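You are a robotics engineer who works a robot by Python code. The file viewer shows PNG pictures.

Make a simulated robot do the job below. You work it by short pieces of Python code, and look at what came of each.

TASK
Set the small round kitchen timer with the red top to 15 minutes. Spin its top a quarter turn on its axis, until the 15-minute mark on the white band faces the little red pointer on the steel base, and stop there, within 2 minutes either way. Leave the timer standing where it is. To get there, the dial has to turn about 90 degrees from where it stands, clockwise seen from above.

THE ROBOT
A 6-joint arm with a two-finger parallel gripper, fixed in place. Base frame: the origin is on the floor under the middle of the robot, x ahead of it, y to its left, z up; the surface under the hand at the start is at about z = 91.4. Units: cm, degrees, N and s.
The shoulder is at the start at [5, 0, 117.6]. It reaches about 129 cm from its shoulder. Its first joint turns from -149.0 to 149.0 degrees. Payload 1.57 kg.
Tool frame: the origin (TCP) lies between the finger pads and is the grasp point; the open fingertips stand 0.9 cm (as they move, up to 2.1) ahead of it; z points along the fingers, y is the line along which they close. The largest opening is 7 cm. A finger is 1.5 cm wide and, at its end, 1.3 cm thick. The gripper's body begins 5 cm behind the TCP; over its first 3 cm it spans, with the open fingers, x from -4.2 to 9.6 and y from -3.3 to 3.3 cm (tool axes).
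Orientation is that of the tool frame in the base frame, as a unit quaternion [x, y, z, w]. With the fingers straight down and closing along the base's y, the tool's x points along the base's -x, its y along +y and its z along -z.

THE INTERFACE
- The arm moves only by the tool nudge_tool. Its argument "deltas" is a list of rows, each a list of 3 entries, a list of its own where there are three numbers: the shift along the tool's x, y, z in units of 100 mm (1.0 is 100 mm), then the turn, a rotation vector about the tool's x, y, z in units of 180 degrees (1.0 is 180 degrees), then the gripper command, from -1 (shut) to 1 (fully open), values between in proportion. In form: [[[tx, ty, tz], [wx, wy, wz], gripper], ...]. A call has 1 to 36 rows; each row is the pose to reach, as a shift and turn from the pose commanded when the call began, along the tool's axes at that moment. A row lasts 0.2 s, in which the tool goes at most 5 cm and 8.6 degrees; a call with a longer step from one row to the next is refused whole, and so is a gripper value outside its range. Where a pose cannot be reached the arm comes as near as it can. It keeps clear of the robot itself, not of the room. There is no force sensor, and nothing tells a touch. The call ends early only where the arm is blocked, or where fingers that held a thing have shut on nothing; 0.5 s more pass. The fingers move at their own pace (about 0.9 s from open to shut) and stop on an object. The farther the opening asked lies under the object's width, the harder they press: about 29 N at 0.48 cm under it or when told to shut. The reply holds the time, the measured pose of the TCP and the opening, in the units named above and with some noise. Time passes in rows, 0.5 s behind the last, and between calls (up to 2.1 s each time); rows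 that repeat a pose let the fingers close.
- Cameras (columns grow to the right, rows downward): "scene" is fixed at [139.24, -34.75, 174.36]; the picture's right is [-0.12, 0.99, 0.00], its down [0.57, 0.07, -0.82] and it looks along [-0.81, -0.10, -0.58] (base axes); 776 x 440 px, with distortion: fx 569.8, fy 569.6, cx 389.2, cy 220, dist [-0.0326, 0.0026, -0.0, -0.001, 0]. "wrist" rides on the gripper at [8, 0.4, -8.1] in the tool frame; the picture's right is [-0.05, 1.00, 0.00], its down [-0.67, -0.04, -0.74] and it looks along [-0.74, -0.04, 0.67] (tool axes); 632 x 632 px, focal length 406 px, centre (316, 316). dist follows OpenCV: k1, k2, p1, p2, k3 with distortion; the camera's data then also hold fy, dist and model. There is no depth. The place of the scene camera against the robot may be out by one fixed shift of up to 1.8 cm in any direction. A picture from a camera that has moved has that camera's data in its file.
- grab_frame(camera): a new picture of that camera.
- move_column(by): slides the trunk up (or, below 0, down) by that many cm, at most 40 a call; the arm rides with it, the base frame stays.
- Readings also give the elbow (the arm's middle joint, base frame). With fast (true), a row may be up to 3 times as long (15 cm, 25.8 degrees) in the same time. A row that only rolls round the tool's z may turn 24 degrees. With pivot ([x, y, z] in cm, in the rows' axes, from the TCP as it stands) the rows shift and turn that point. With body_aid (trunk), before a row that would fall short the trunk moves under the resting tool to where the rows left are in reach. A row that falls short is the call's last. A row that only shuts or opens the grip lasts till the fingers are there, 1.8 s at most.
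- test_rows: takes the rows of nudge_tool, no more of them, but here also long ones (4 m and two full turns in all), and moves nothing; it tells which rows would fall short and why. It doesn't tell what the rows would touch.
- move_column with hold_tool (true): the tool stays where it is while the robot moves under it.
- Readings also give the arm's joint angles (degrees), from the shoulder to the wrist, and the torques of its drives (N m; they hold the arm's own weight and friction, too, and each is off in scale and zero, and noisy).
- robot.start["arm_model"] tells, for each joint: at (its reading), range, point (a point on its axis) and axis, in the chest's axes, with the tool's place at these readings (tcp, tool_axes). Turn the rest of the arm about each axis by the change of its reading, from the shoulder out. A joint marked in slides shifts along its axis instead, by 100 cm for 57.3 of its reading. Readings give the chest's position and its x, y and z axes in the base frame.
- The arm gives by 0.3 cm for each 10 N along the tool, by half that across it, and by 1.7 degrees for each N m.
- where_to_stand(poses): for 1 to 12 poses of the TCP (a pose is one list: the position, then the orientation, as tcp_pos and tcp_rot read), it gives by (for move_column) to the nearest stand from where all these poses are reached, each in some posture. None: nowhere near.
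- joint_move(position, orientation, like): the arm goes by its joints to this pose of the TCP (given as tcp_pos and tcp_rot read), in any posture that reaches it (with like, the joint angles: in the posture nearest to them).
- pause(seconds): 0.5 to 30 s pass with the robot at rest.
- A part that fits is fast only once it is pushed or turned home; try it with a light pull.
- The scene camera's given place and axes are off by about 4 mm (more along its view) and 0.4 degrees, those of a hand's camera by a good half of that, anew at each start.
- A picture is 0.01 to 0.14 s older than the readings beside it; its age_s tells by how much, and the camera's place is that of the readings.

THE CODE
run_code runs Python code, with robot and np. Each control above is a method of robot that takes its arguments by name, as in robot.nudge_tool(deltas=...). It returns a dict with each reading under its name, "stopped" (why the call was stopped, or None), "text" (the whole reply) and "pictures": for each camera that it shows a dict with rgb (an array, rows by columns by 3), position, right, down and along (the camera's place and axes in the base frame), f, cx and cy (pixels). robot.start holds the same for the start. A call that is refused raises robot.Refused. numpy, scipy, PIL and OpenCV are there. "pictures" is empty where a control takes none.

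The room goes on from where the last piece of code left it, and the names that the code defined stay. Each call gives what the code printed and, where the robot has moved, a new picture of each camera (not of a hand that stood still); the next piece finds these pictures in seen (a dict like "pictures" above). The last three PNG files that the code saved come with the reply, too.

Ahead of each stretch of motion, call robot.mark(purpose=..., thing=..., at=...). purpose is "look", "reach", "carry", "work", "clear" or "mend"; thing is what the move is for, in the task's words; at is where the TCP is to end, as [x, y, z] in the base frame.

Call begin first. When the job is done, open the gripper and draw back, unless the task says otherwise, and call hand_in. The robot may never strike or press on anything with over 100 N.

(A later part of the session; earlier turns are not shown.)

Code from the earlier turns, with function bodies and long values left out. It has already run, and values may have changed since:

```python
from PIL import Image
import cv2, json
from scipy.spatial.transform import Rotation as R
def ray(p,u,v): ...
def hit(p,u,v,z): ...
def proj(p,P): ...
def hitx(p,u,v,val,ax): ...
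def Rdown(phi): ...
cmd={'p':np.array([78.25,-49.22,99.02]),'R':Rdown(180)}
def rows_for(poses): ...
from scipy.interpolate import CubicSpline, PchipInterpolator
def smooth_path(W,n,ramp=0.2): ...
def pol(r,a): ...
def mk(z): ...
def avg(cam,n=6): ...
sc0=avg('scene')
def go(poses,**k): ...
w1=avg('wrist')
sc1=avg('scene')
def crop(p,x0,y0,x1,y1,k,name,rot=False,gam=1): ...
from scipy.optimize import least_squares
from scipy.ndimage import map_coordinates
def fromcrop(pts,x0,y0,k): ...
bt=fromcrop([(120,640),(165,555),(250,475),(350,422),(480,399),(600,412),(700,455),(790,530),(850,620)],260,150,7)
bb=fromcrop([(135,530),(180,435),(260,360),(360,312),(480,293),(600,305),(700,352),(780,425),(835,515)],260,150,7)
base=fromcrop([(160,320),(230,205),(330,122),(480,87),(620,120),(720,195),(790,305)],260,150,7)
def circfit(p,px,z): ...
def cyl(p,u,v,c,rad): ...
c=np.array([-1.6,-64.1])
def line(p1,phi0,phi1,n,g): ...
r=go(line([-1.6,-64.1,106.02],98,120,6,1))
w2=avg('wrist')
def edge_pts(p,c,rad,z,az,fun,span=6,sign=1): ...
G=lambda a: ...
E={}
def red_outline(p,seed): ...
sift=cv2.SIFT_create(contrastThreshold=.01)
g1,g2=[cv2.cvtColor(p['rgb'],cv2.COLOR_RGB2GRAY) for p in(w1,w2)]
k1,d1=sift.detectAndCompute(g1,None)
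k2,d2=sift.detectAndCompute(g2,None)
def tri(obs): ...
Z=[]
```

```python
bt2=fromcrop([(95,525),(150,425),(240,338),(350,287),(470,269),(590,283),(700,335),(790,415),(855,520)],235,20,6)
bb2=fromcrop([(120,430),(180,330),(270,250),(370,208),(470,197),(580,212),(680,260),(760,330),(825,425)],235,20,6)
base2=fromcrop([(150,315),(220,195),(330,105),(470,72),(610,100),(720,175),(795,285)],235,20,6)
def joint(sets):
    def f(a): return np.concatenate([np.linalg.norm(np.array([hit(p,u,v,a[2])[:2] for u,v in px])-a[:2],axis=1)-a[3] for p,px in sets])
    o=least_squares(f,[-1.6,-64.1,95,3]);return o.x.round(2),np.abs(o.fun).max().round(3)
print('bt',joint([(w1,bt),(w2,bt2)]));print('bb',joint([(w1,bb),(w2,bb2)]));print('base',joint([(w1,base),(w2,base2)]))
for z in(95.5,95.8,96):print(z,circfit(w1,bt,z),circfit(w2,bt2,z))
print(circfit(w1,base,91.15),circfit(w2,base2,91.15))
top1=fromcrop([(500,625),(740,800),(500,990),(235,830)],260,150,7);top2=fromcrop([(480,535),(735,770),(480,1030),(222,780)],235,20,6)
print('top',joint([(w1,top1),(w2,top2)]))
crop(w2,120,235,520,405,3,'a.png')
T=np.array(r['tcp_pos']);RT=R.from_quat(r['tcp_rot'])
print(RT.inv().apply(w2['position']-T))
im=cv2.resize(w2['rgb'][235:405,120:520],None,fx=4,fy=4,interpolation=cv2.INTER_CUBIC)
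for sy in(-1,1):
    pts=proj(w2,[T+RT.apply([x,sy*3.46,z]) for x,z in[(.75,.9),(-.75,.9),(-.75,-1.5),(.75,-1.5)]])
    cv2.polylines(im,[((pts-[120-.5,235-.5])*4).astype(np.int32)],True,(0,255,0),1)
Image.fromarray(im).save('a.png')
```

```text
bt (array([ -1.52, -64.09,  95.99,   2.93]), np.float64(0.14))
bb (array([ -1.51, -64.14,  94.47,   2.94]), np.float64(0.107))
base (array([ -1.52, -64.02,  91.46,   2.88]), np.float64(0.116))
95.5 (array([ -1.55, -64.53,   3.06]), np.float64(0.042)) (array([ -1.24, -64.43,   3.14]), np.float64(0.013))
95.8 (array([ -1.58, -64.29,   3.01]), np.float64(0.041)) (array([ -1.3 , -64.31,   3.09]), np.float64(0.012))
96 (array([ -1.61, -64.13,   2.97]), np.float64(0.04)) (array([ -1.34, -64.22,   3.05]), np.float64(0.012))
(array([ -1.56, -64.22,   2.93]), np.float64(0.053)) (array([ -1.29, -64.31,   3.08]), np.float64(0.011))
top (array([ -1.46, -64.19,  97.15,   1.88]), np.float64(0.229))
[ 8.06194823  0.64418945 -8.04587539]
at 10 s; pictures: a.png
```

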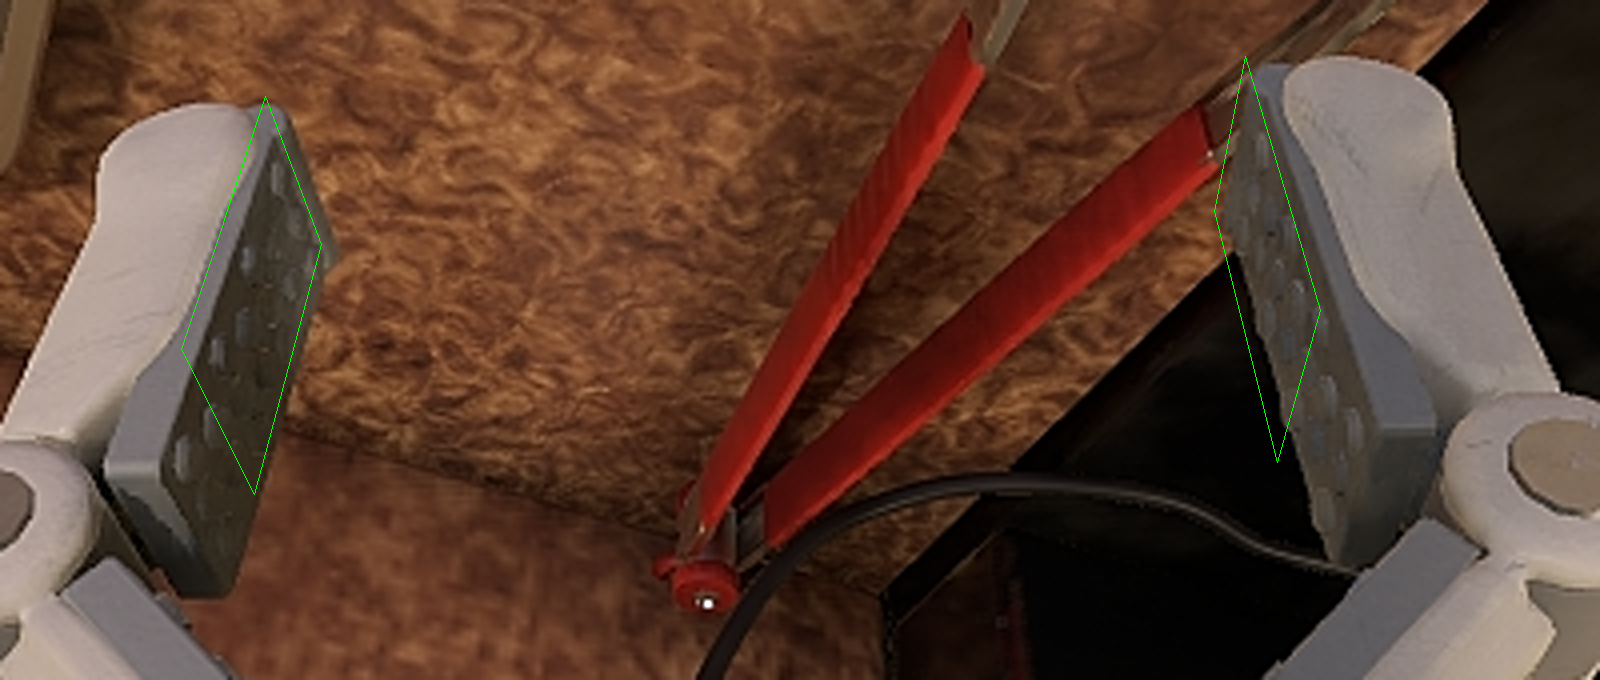

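```python
robot.mark(purpose='reach',thing='kitchen timer top',at=[-1.6,-64.1,96.25])
r=robot.move_column(by=-9.75);print(r['stopped'],r['text']);cmd['p'][2]-=9.75
w3=avg('wrist');sc3=avg('scene');print({k:v for k,v in w3.items() if k!='rgb'})
crop(w3,170,170,470,440,4,'a.png',gam=.8)
crop(sc3,320,110,390,180,14,'b.png',gam=.7)
```

```text
None time: 11.7
tcp_pos: [-1.55, -64.14, 96.18]
tcp_rot: [0.501, 0.866, -0.001, 0.002]
width: 6.92
joint angles: [95.8, 0.0, 4.0, 5.3, 0.1, -89.8, -35.7]
joint torques: [0.22, -0.05, -0.11, -0.24, -0.01, -0.02, 0.03]
elbow: [-0.63, -53.91, 114.99]
trunk travel left (down, up): [-64.4, 32.6]
chest position: [-0.04, -0.03, 114.81]
chest axes: [[1.0, 0.0, 0.0001], [0.0, 1.0, 0.0], [-0.0001, 0.0, 1.0]]
{'position': array([ -5.07, -56.82, 104.24]), 'right': array([8.922e-01, 4.516e-01, 2.000e-04]), 'down': array([ 0.2995, -0.592 ,  0.7482]), 'along': array([ 0.338 , -0.6675, -0.6634]), 'f': 405.5, 'cx': 316.0, 'cy': 316.0, 'age_s': 0.024}
at 12 s; pictures: scene, wrist, a.png, b.png
```

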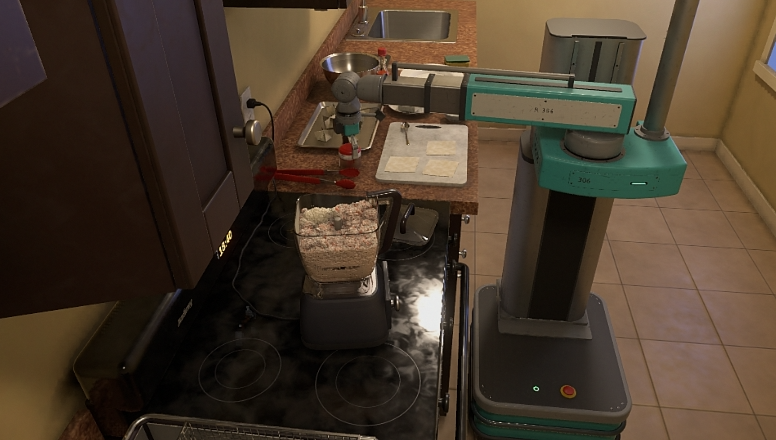

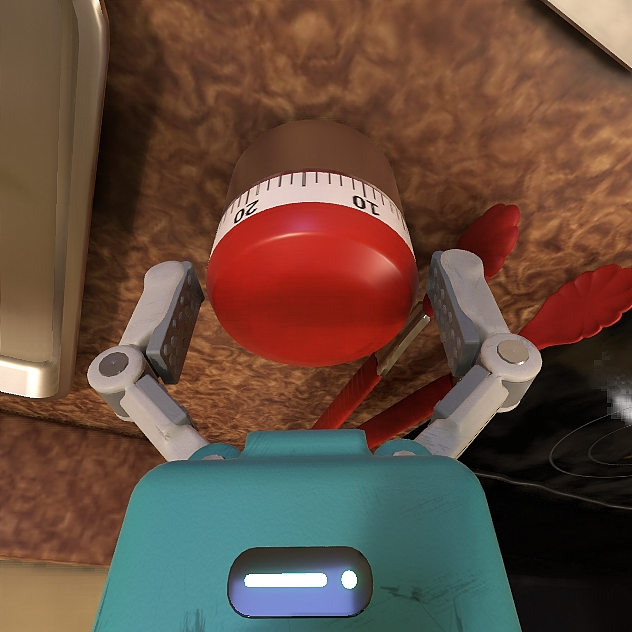

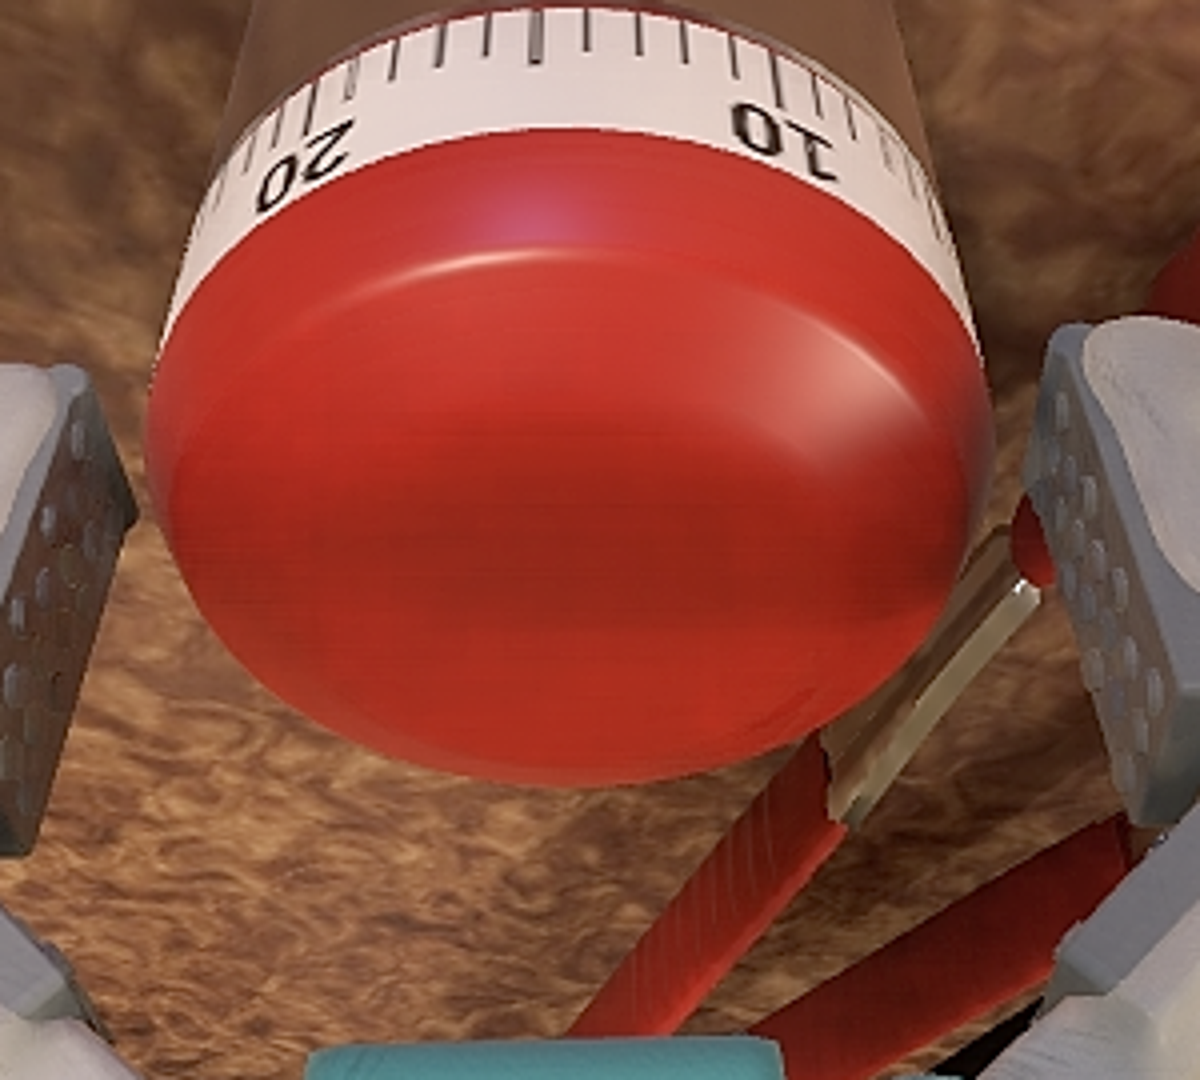

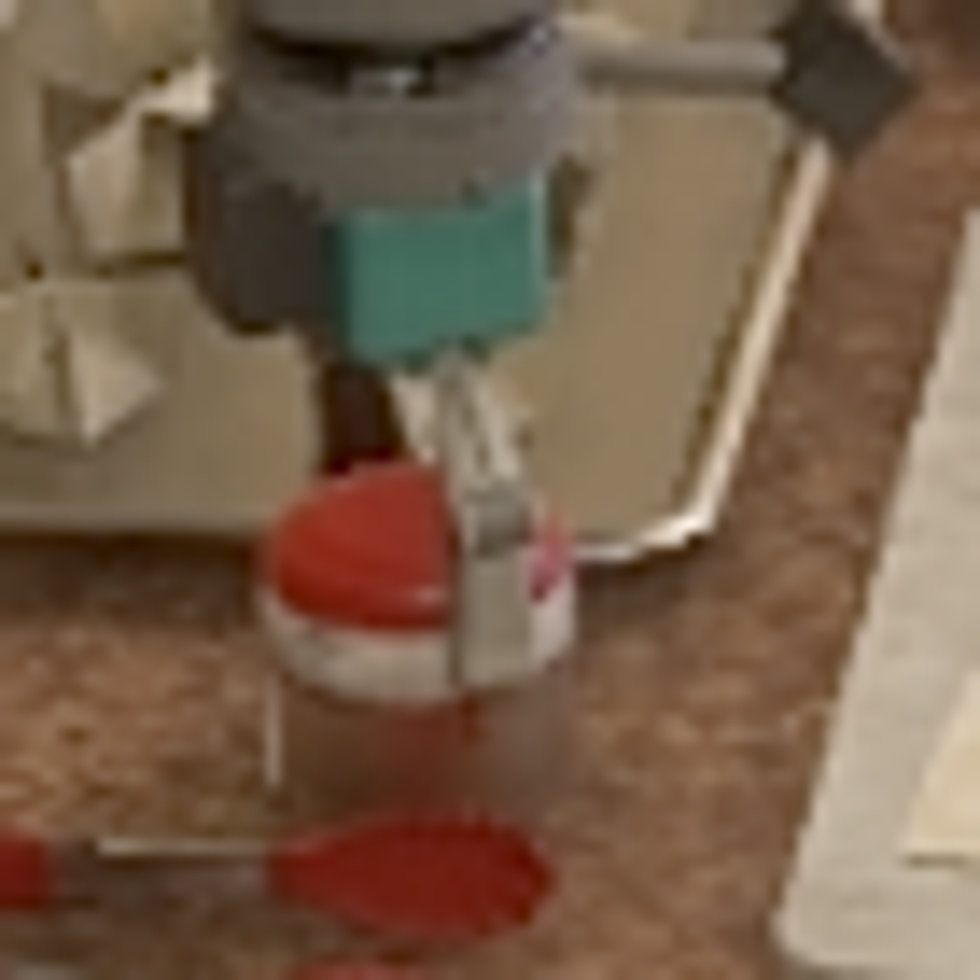

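```python
def refine(p,px,span=2.5):
    # subpixel edge of green channel along normal of the polyline
    px=np.array(px);t=np.arange(len(px));cs=CubicSpline(t,px);tt=np.linspace(0,len(px)-1,40);P=cs(tt);D=cs(tt,1);out=[]
    F=p['rgb'][...,1].astype(float)
    for u,d in zip(P,D):
        n=np.array([-d[1],d[0]])/np.linalg.norm(d);ss=np.arange(-span,span,.05)
        v=map_coordinates(F,[u[1]+ss*n[1],u[0]+ss*n[0]],order=3);out.append(u+ss[np.argmax(np.abs(np.gradient(v)))]*n)
    return np.array(out)
bt3=fromcrop([(170,335),(220,250),(310,190),(430,145),(560,128),(700,140),(820,185),(900,245),(965,330)],170,170,4)
bb3=fromcrop([(200,210),(250,125),(330,68),(430,26),(560,8),(670,17),(790,60),(870,122),(930,205)],170,170,4)
def tcam(p,dz,pos=(8.08,0.555,-8.02)):
    # camera in a frame with tool x,y mirrored as base-like (x=tool x, y=-tool y, z up), TCP at the origin
    q=dict(p);M=np.diag([1,-1,-1.]);Rt=R.from_quat([0.501,0.866,-0.001,0.002])
    for k in('right','down','along'):q[k]=M@Rt.inv().apply((w2[k]+w3[k])/2)
    q['position']=M@np.array(pos)+[0,0,dz];return q
t2,t3=tcam(w2,9.77),tcam(w3,0)
def joint0(sets):
    def f(a): return np.concatenate([np.linalg.norm(np.array([hit(p,u,v,a[2])[:2] for u,v in px])-a[:2],axis=1)-a[3] for p,px in sets])
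    o=least_squares(f,[0,0,-1,3],loss='soft_l1',f_scale=.03);return o.x.round(2),np.abs(o.fun).max().round(3)
B2,B3=refine(w2,bt2,1.5),refine(w3,bt3)
print('bt',joint0([(t2,B2),(t3,B3)]));print('bb',joint0([(t2,bb2),(t3,bb3)]))
print('bt all',joint([(w1,refine(w1,bt,1.5)),(w2,B2),(w3,B3)]))
# ticks: 6 degrees apart on the band
tk={20:(313,110),19:(352,75),18:(394,60),17:(441,45),16:(487,35),15:(536,35),14:(587,30),13:(639,35),12:(687,42),11:(735,58),10:(777,80),9:(817,97),8:(851,120)}
a=joint0([(t2,B2),(t3,B3)])[0]
print({k:cyl(t3,*fromcrop([v],170,170,4)[0],a[:2],a[3]) for k,v in tk.items()})
```

```text
bt (array([-0.28, -0.  , -0.36,  3.06]), np.float64(0.069))
bb (array([-0.1 ,  0.02, -1.6 ,  2.98]), np.float64(0.034))
bt all (array([ -1.47, -64.14,  96.  ,   2.96]), np.float64(0.226))
{20: (np.float64(30.1), np.float64(-1.37)), 19: (np.float64(24.6), np.float64(-1.54)), 18: (np.float64(18.7), np.float64(-1.5)), 17: (np.float64(12.5), np.float64(-1.5)), 16: (np.float64(6.8), np.float64(-1.51)), 15: (np.float64(0.9), np.float64(-1.44)), 14: (np.float64(-5.2), np.float64(-1.49)), 13: (np.float64(-11.4), np.float64(-1.49)), 12: (np.float64(-17.3), np.float64(-1.51)), 11: (np.float64(-23.5), np.float64(-1.48)), 10: (np.float64(-29.1), np.float64(-1.42)), 9: (np.float64(-35.1), np.float64(-1.47)), 8: (np.float64(-40.7), np.float64(-1.47))}
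at 12 s; pictures: none, as the robot has not moved
```

```python
pc=cmd['p']+cmd['R'].apply([-0.2,0,0])
robot.mark(purpose='reach',thing='kitchen timer top',at=pc.round(2).tolist())
r=go([(pc,Rdown(120),1),(pc,Rdown(120),0.58)])
w4=avg('wrist')
crop(w4,140,100,490,420,3,'a.png',gam=.8)
```

```text
None time: 13.0
tcp_pos: [-1.37, -64.18, 96.19]
tcp_rot: [0.501, 0.866, -0.002, 0.002]
width: 6.21
joint angles: [95.7, 0.0, 4.1, 5.4, 0.1, -89.8, -35.6]
joint torques: [0.23, -0.05, -0.73, -0.76, -0.08, -0.19, 0.04]
elbow: [-0.27, -54.27, 114.81]
joints allow a turn about the tool's z of: [200.0, -130.0]
trunk travel left (down, up): [-64.4, 32.6]
chest position: [-0.04, 0.0, 114.83]
chest axes: [[1.0, 0.0, 0.0001], [0.0, 1.0, -0.0003], [-0.0001, 0.0003, 1.0]]
at 13 s; pictures: scene, wrist, a.png
```

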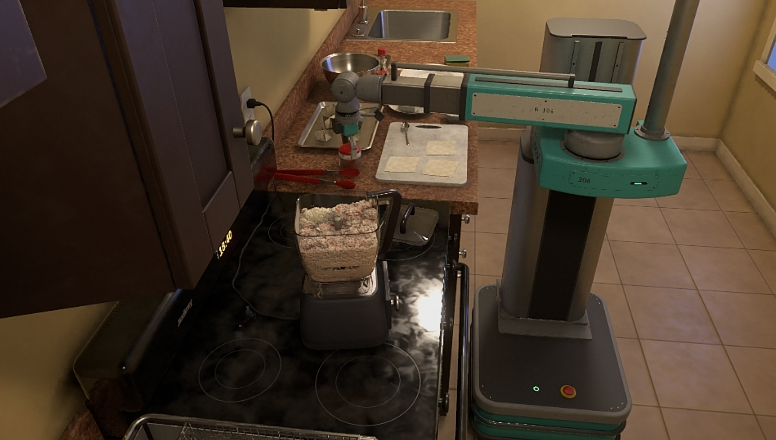

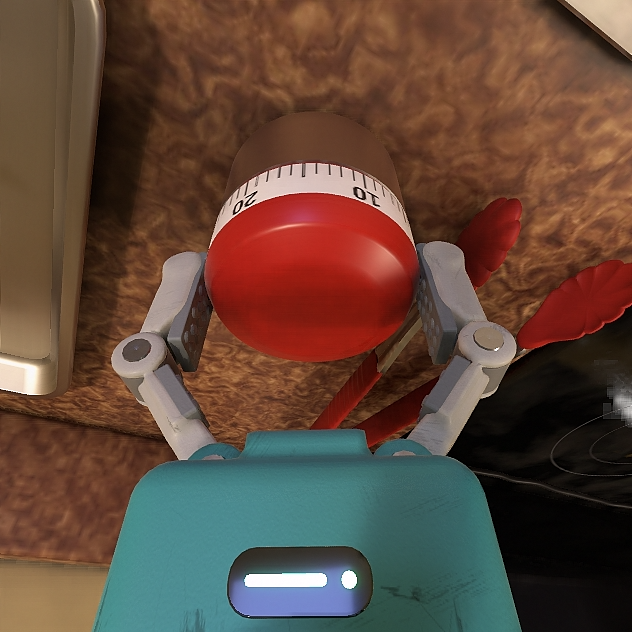

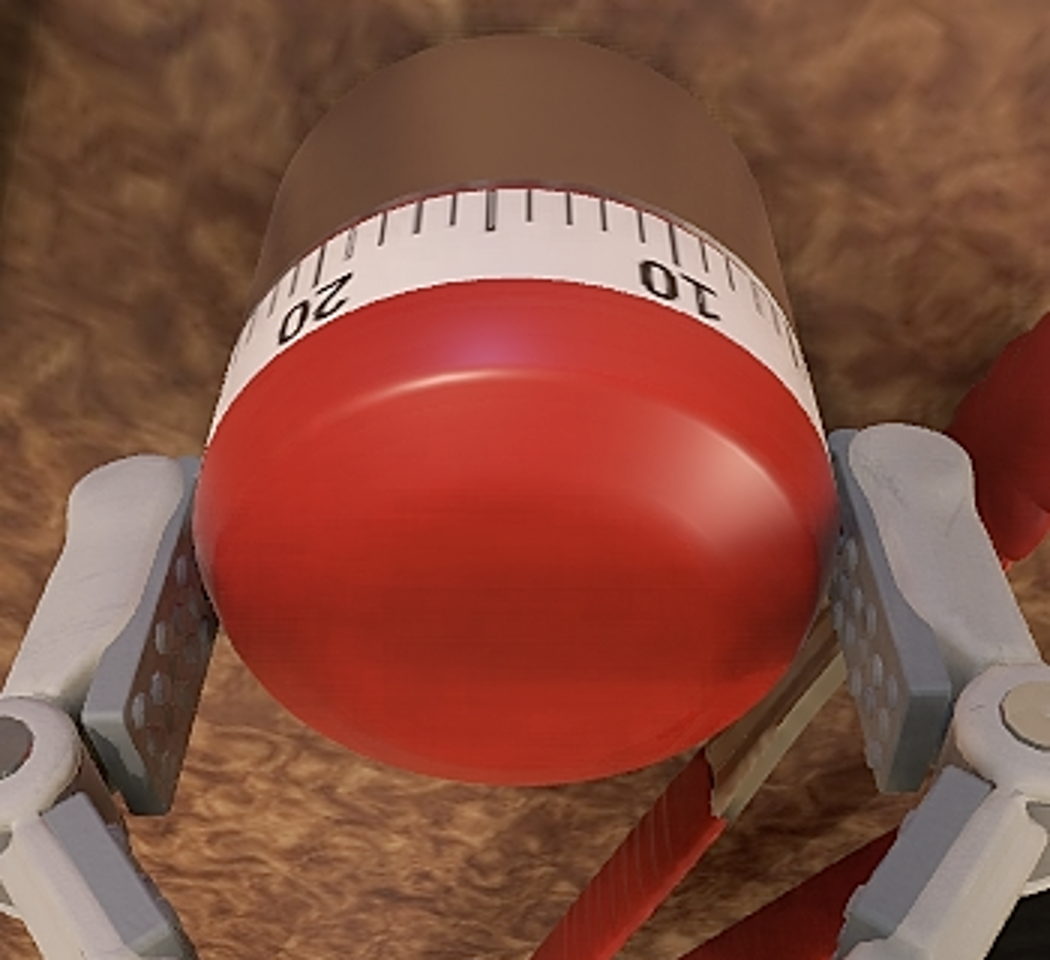

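```python
robot.mark(purpose='work',thing='kitchen timer top',at=pc.round(2).tolist())
ph=[118,114,108.5,103,97.5,92,86.5,81,76,72,70]
r=go([(pc,Rdown(a),0.58) for a in ph])
w5=avg('wrist')
crop(w5,140,100,490,420,3,'a.png',gam=.8)
```

```text
None time: 15.5
tcp_pos: [-1.42, -64.18, 96.19]
tcp_rot: [0.818, 0.575, -0.001, 0.001]
width: 6.21
joint angles: [95.7, 0.0, 4.1, 5.4, 0.0, -90.0, 14.1]
joint torques: [0.37, -0.05, -0.97, -1.28, -0.02, -0.21, 0.06]
elbow: [-0.35, -54.32, 114.98]
joints allow a turn about the tool's z of: [150.0, -180.0]
trunk travel left (down, up): [-64.4, 32.6]
chest position: [-0.04, 0.01, 114.82]
chest axes: [[1.0, 0.0, 0.0001], [0.0, 1.0, -0.0004], [-0.0001, 0.0004, 1.0]]
at 15 s; pictures: scene, wrist, a.png
```

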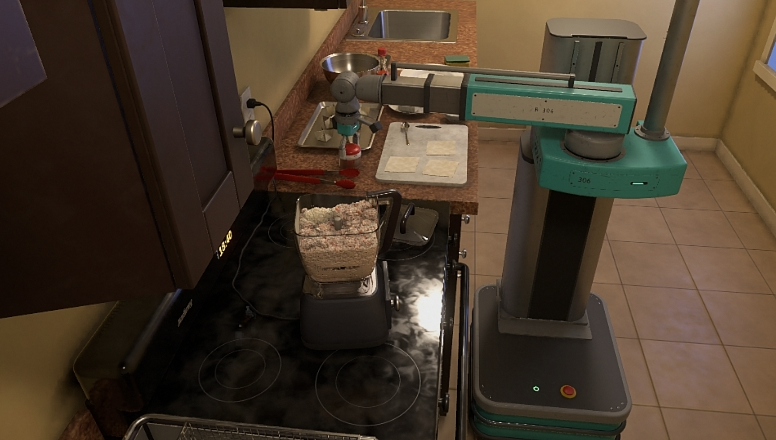

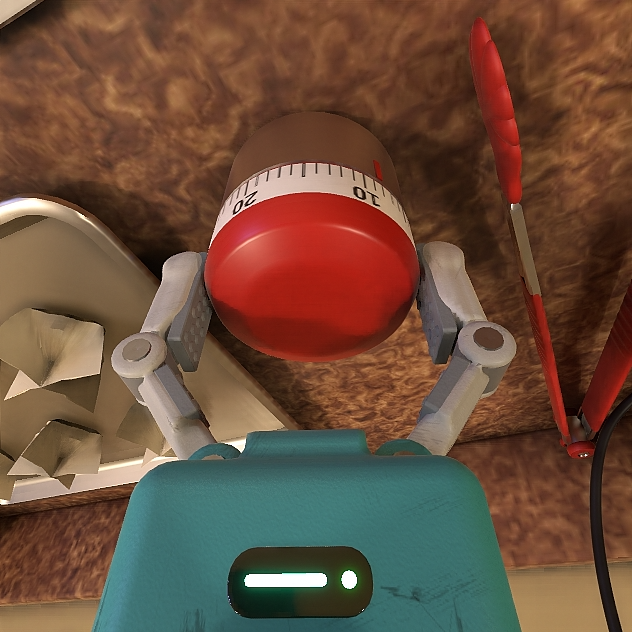

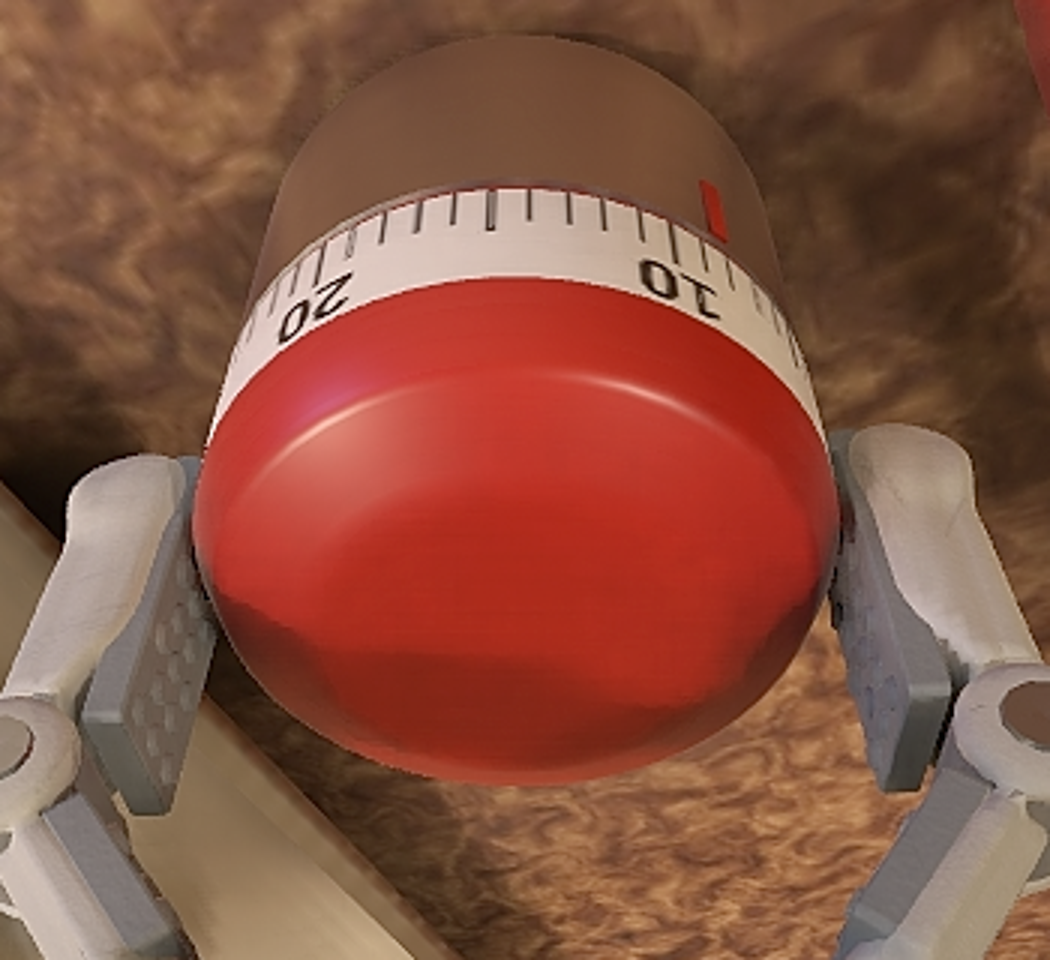

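```python
ph=[68,64,58.5,53,47.5,42,37,32.5,29.3,27.6]
r=go([(pc,Rdown(a),0.58) for a in ph])
w6=avg('wrist')
crop(w6,200,100,430,260,5,'a.png',rot=True,gam=.8)
```

```text
None time: 17.7
tcp_pos: [-1.35, -64.27, 96.42]
tcp_rot: [0.971, 0.24, -0.001, 0.0]
width: 6.21
joint angles: [95.7, 0.0, 4.1, 5.3, -0.1, -90.0, 56.6]
joint torques: [-1.27, -0.06, -1.41, -1.65, 0.5, -0.37, 0.07]
elbow: [-0.35, -54.32, 114.98]
joints allow a turn about the tool's z of: [110.0, -220.0]
trunk travel left (down, up): [-64.4, 32.6]
chest position: [-0.06, 0.01, 114.82]
chest axes: [[1.0, 0.0, 0.0003], [0.0, 1.0, -0.0004], [-0.0003, 0.0004, 1.0]]
at 18 s; pictures: scene, wrist, a.png
```

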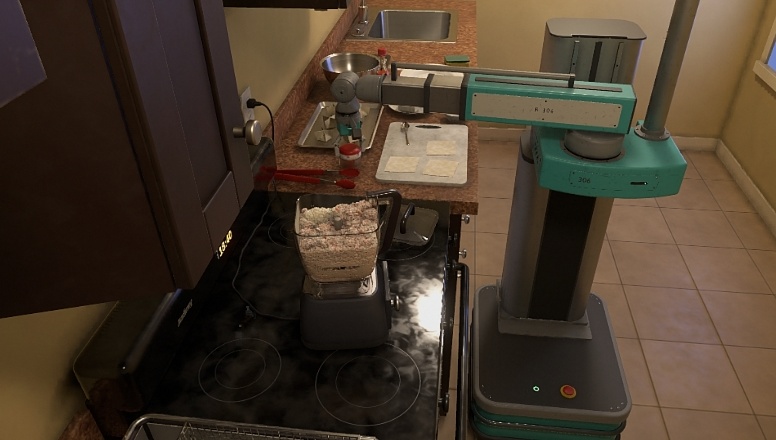

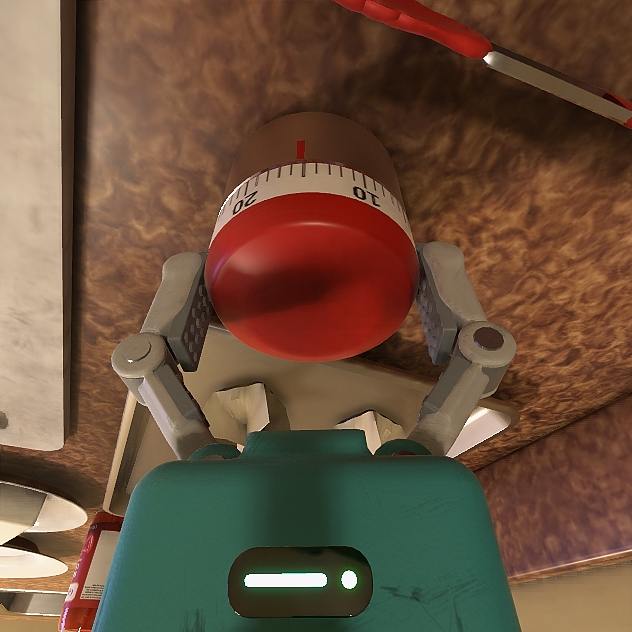

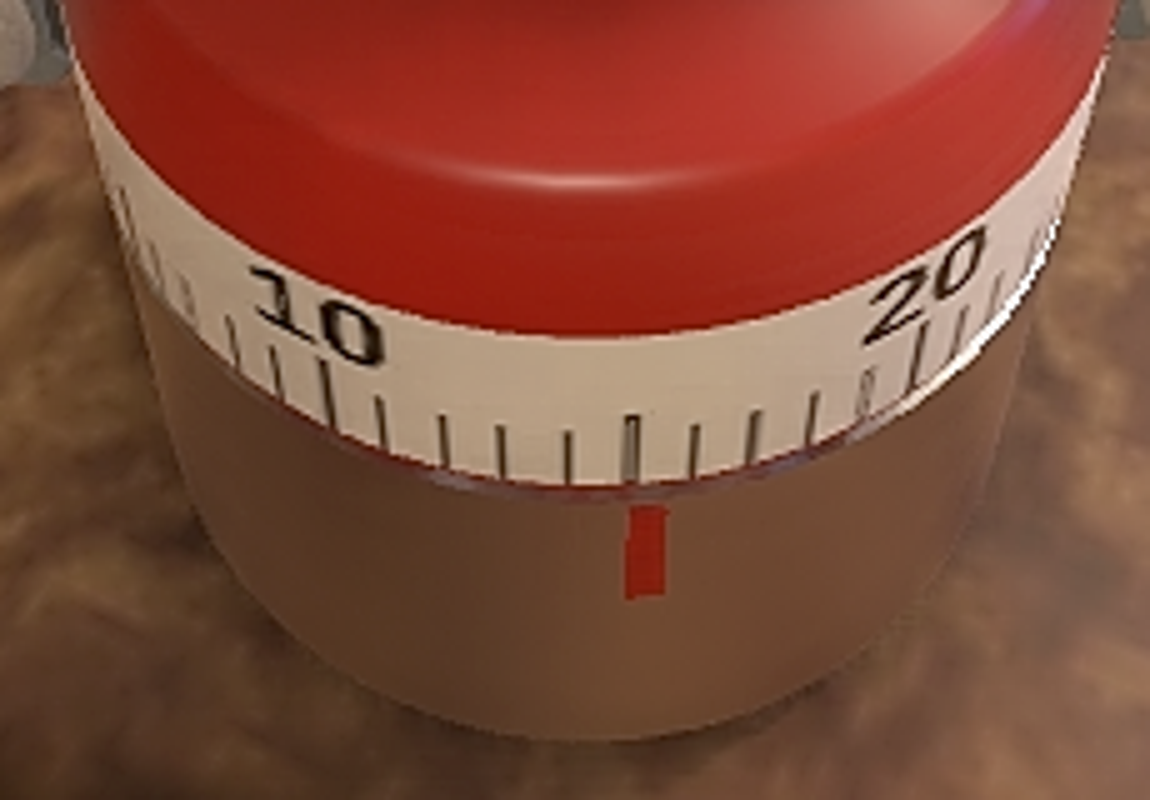

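```python
robot.mark(purpose='clear',thing='kitchen timer',at=(pc+[0,0,10]).round(2).tolist())
r=go([(pc,Rdown(27.6),1)])
w7=avg('wrist',3)
crop(w7,200,100,430,260,5,'a.png',rot=True,gam=.8)
if r['width']>6.8:
    r=robot.move_column(by=10);print(r['stopped'],r['text'])
    w8=avg('wrist');sc8=avg('scene')
    crop(w8,235,15,395,125,7,'b.png',rot=True,gam=.8)
    Image.fromarray(np.hstack([sc0['rgb'][95:240,270:400],sc8['rgb'][95:240,270:400]])).resize((1300,725),Image.BICUBIC).save('c.png')
```

```text
None time: 18.2
tcp_pos: [-1.24, -64.25, 96.24]
tcp_rot: [0.971, 0.24, -0.001, 0.0]
width: 6.99
joint angles: [95.6, 0.0, 4.1, 5.3, -0.1, -89.9, 56.6]
joint torques: [-0.2, -0.05, -0.16, -0.23, 0.01, 0.09, 0.06]
elbow: [-0.07, -54.33, 114.86]
joints allow a turn about the tool's z of: [110.0, -220.0]
trunk travel left (down, up): [-64.4, 32.6]
chest position: [-0.04, -0.03, 114.8]
chest axes: [[1.0, 0.0, 0.0001], [0.0, 1.0, 0.0], [-0.0001, 0.0, 1.0]]
None time: 19.9
tcp_pos: [-1.43, -64.3, 106.32]
tcp_rot: [0.971, 0.239, -0.001, 0.0]
width: 6.99
joint angles: [95.7, 0.0, 4.1, 5.3, -0.1, -89.9, 56.6]
joint torques: [0.15, -0.05, -0.03, -0.02, 0.02, -0.01, 0.03]
elbow: [-0.47, -54.06, 124.74]
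trunk travel left (down, up): [-74.4, 22.6]
chest position: [0.03, 0.05, 124.89]
chest axes: [[1.0, 0.0, 0.0001], [0.0, 1.0, 0.0001], [-0.0001, -0.0001, 1.0]]
at 20 s; pictures: scene, wrist, a.png, b.png, c.png
```

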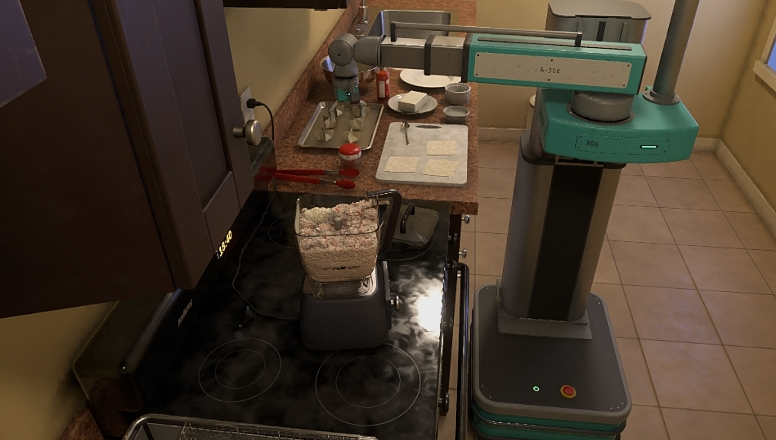

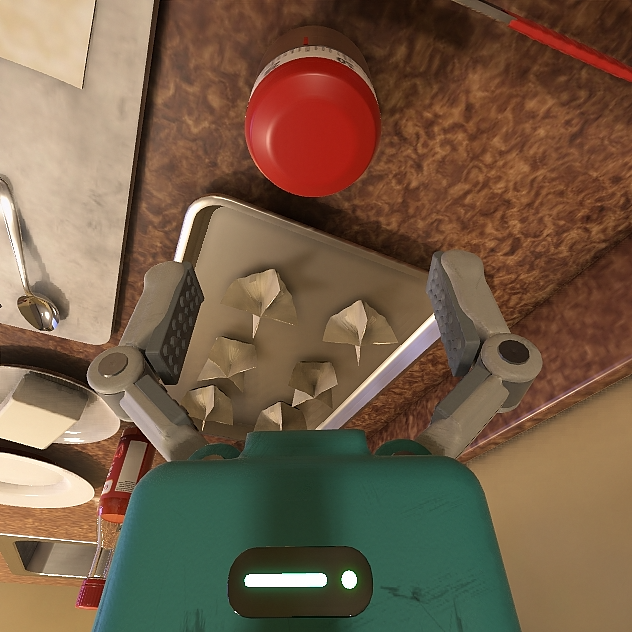

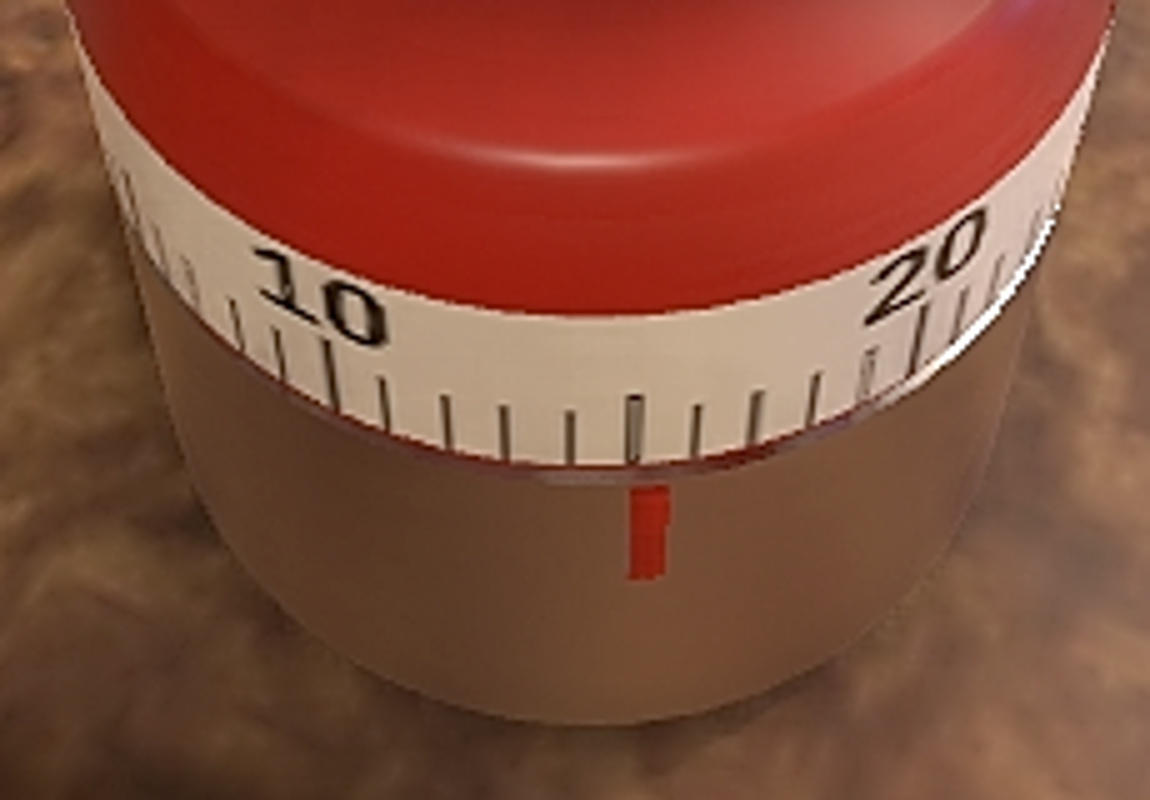

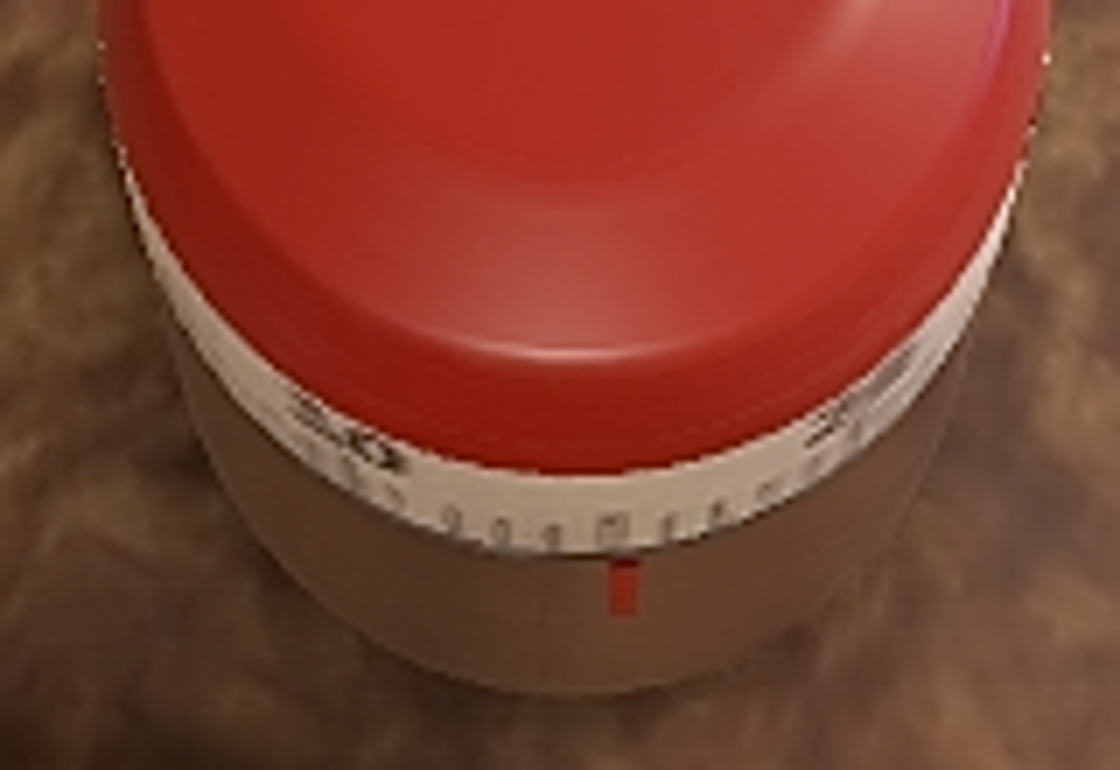

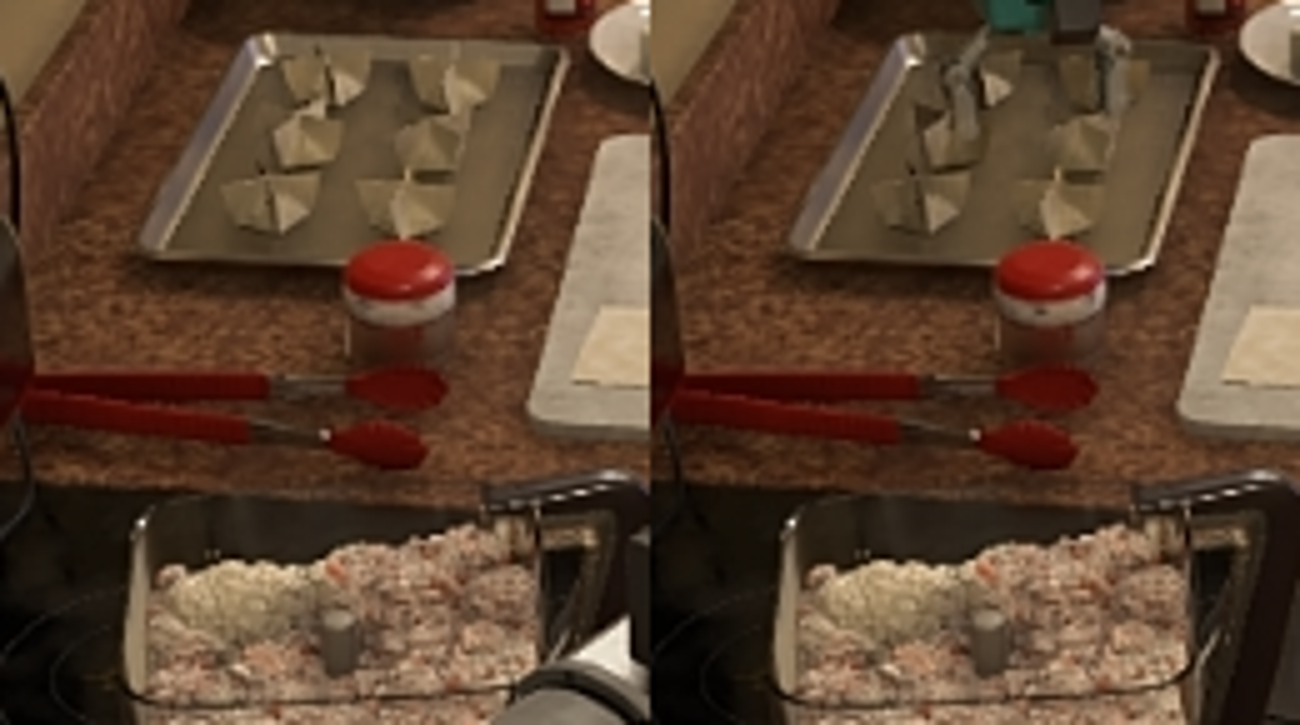

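Request:
hand_in()

```text
Handed in.
```

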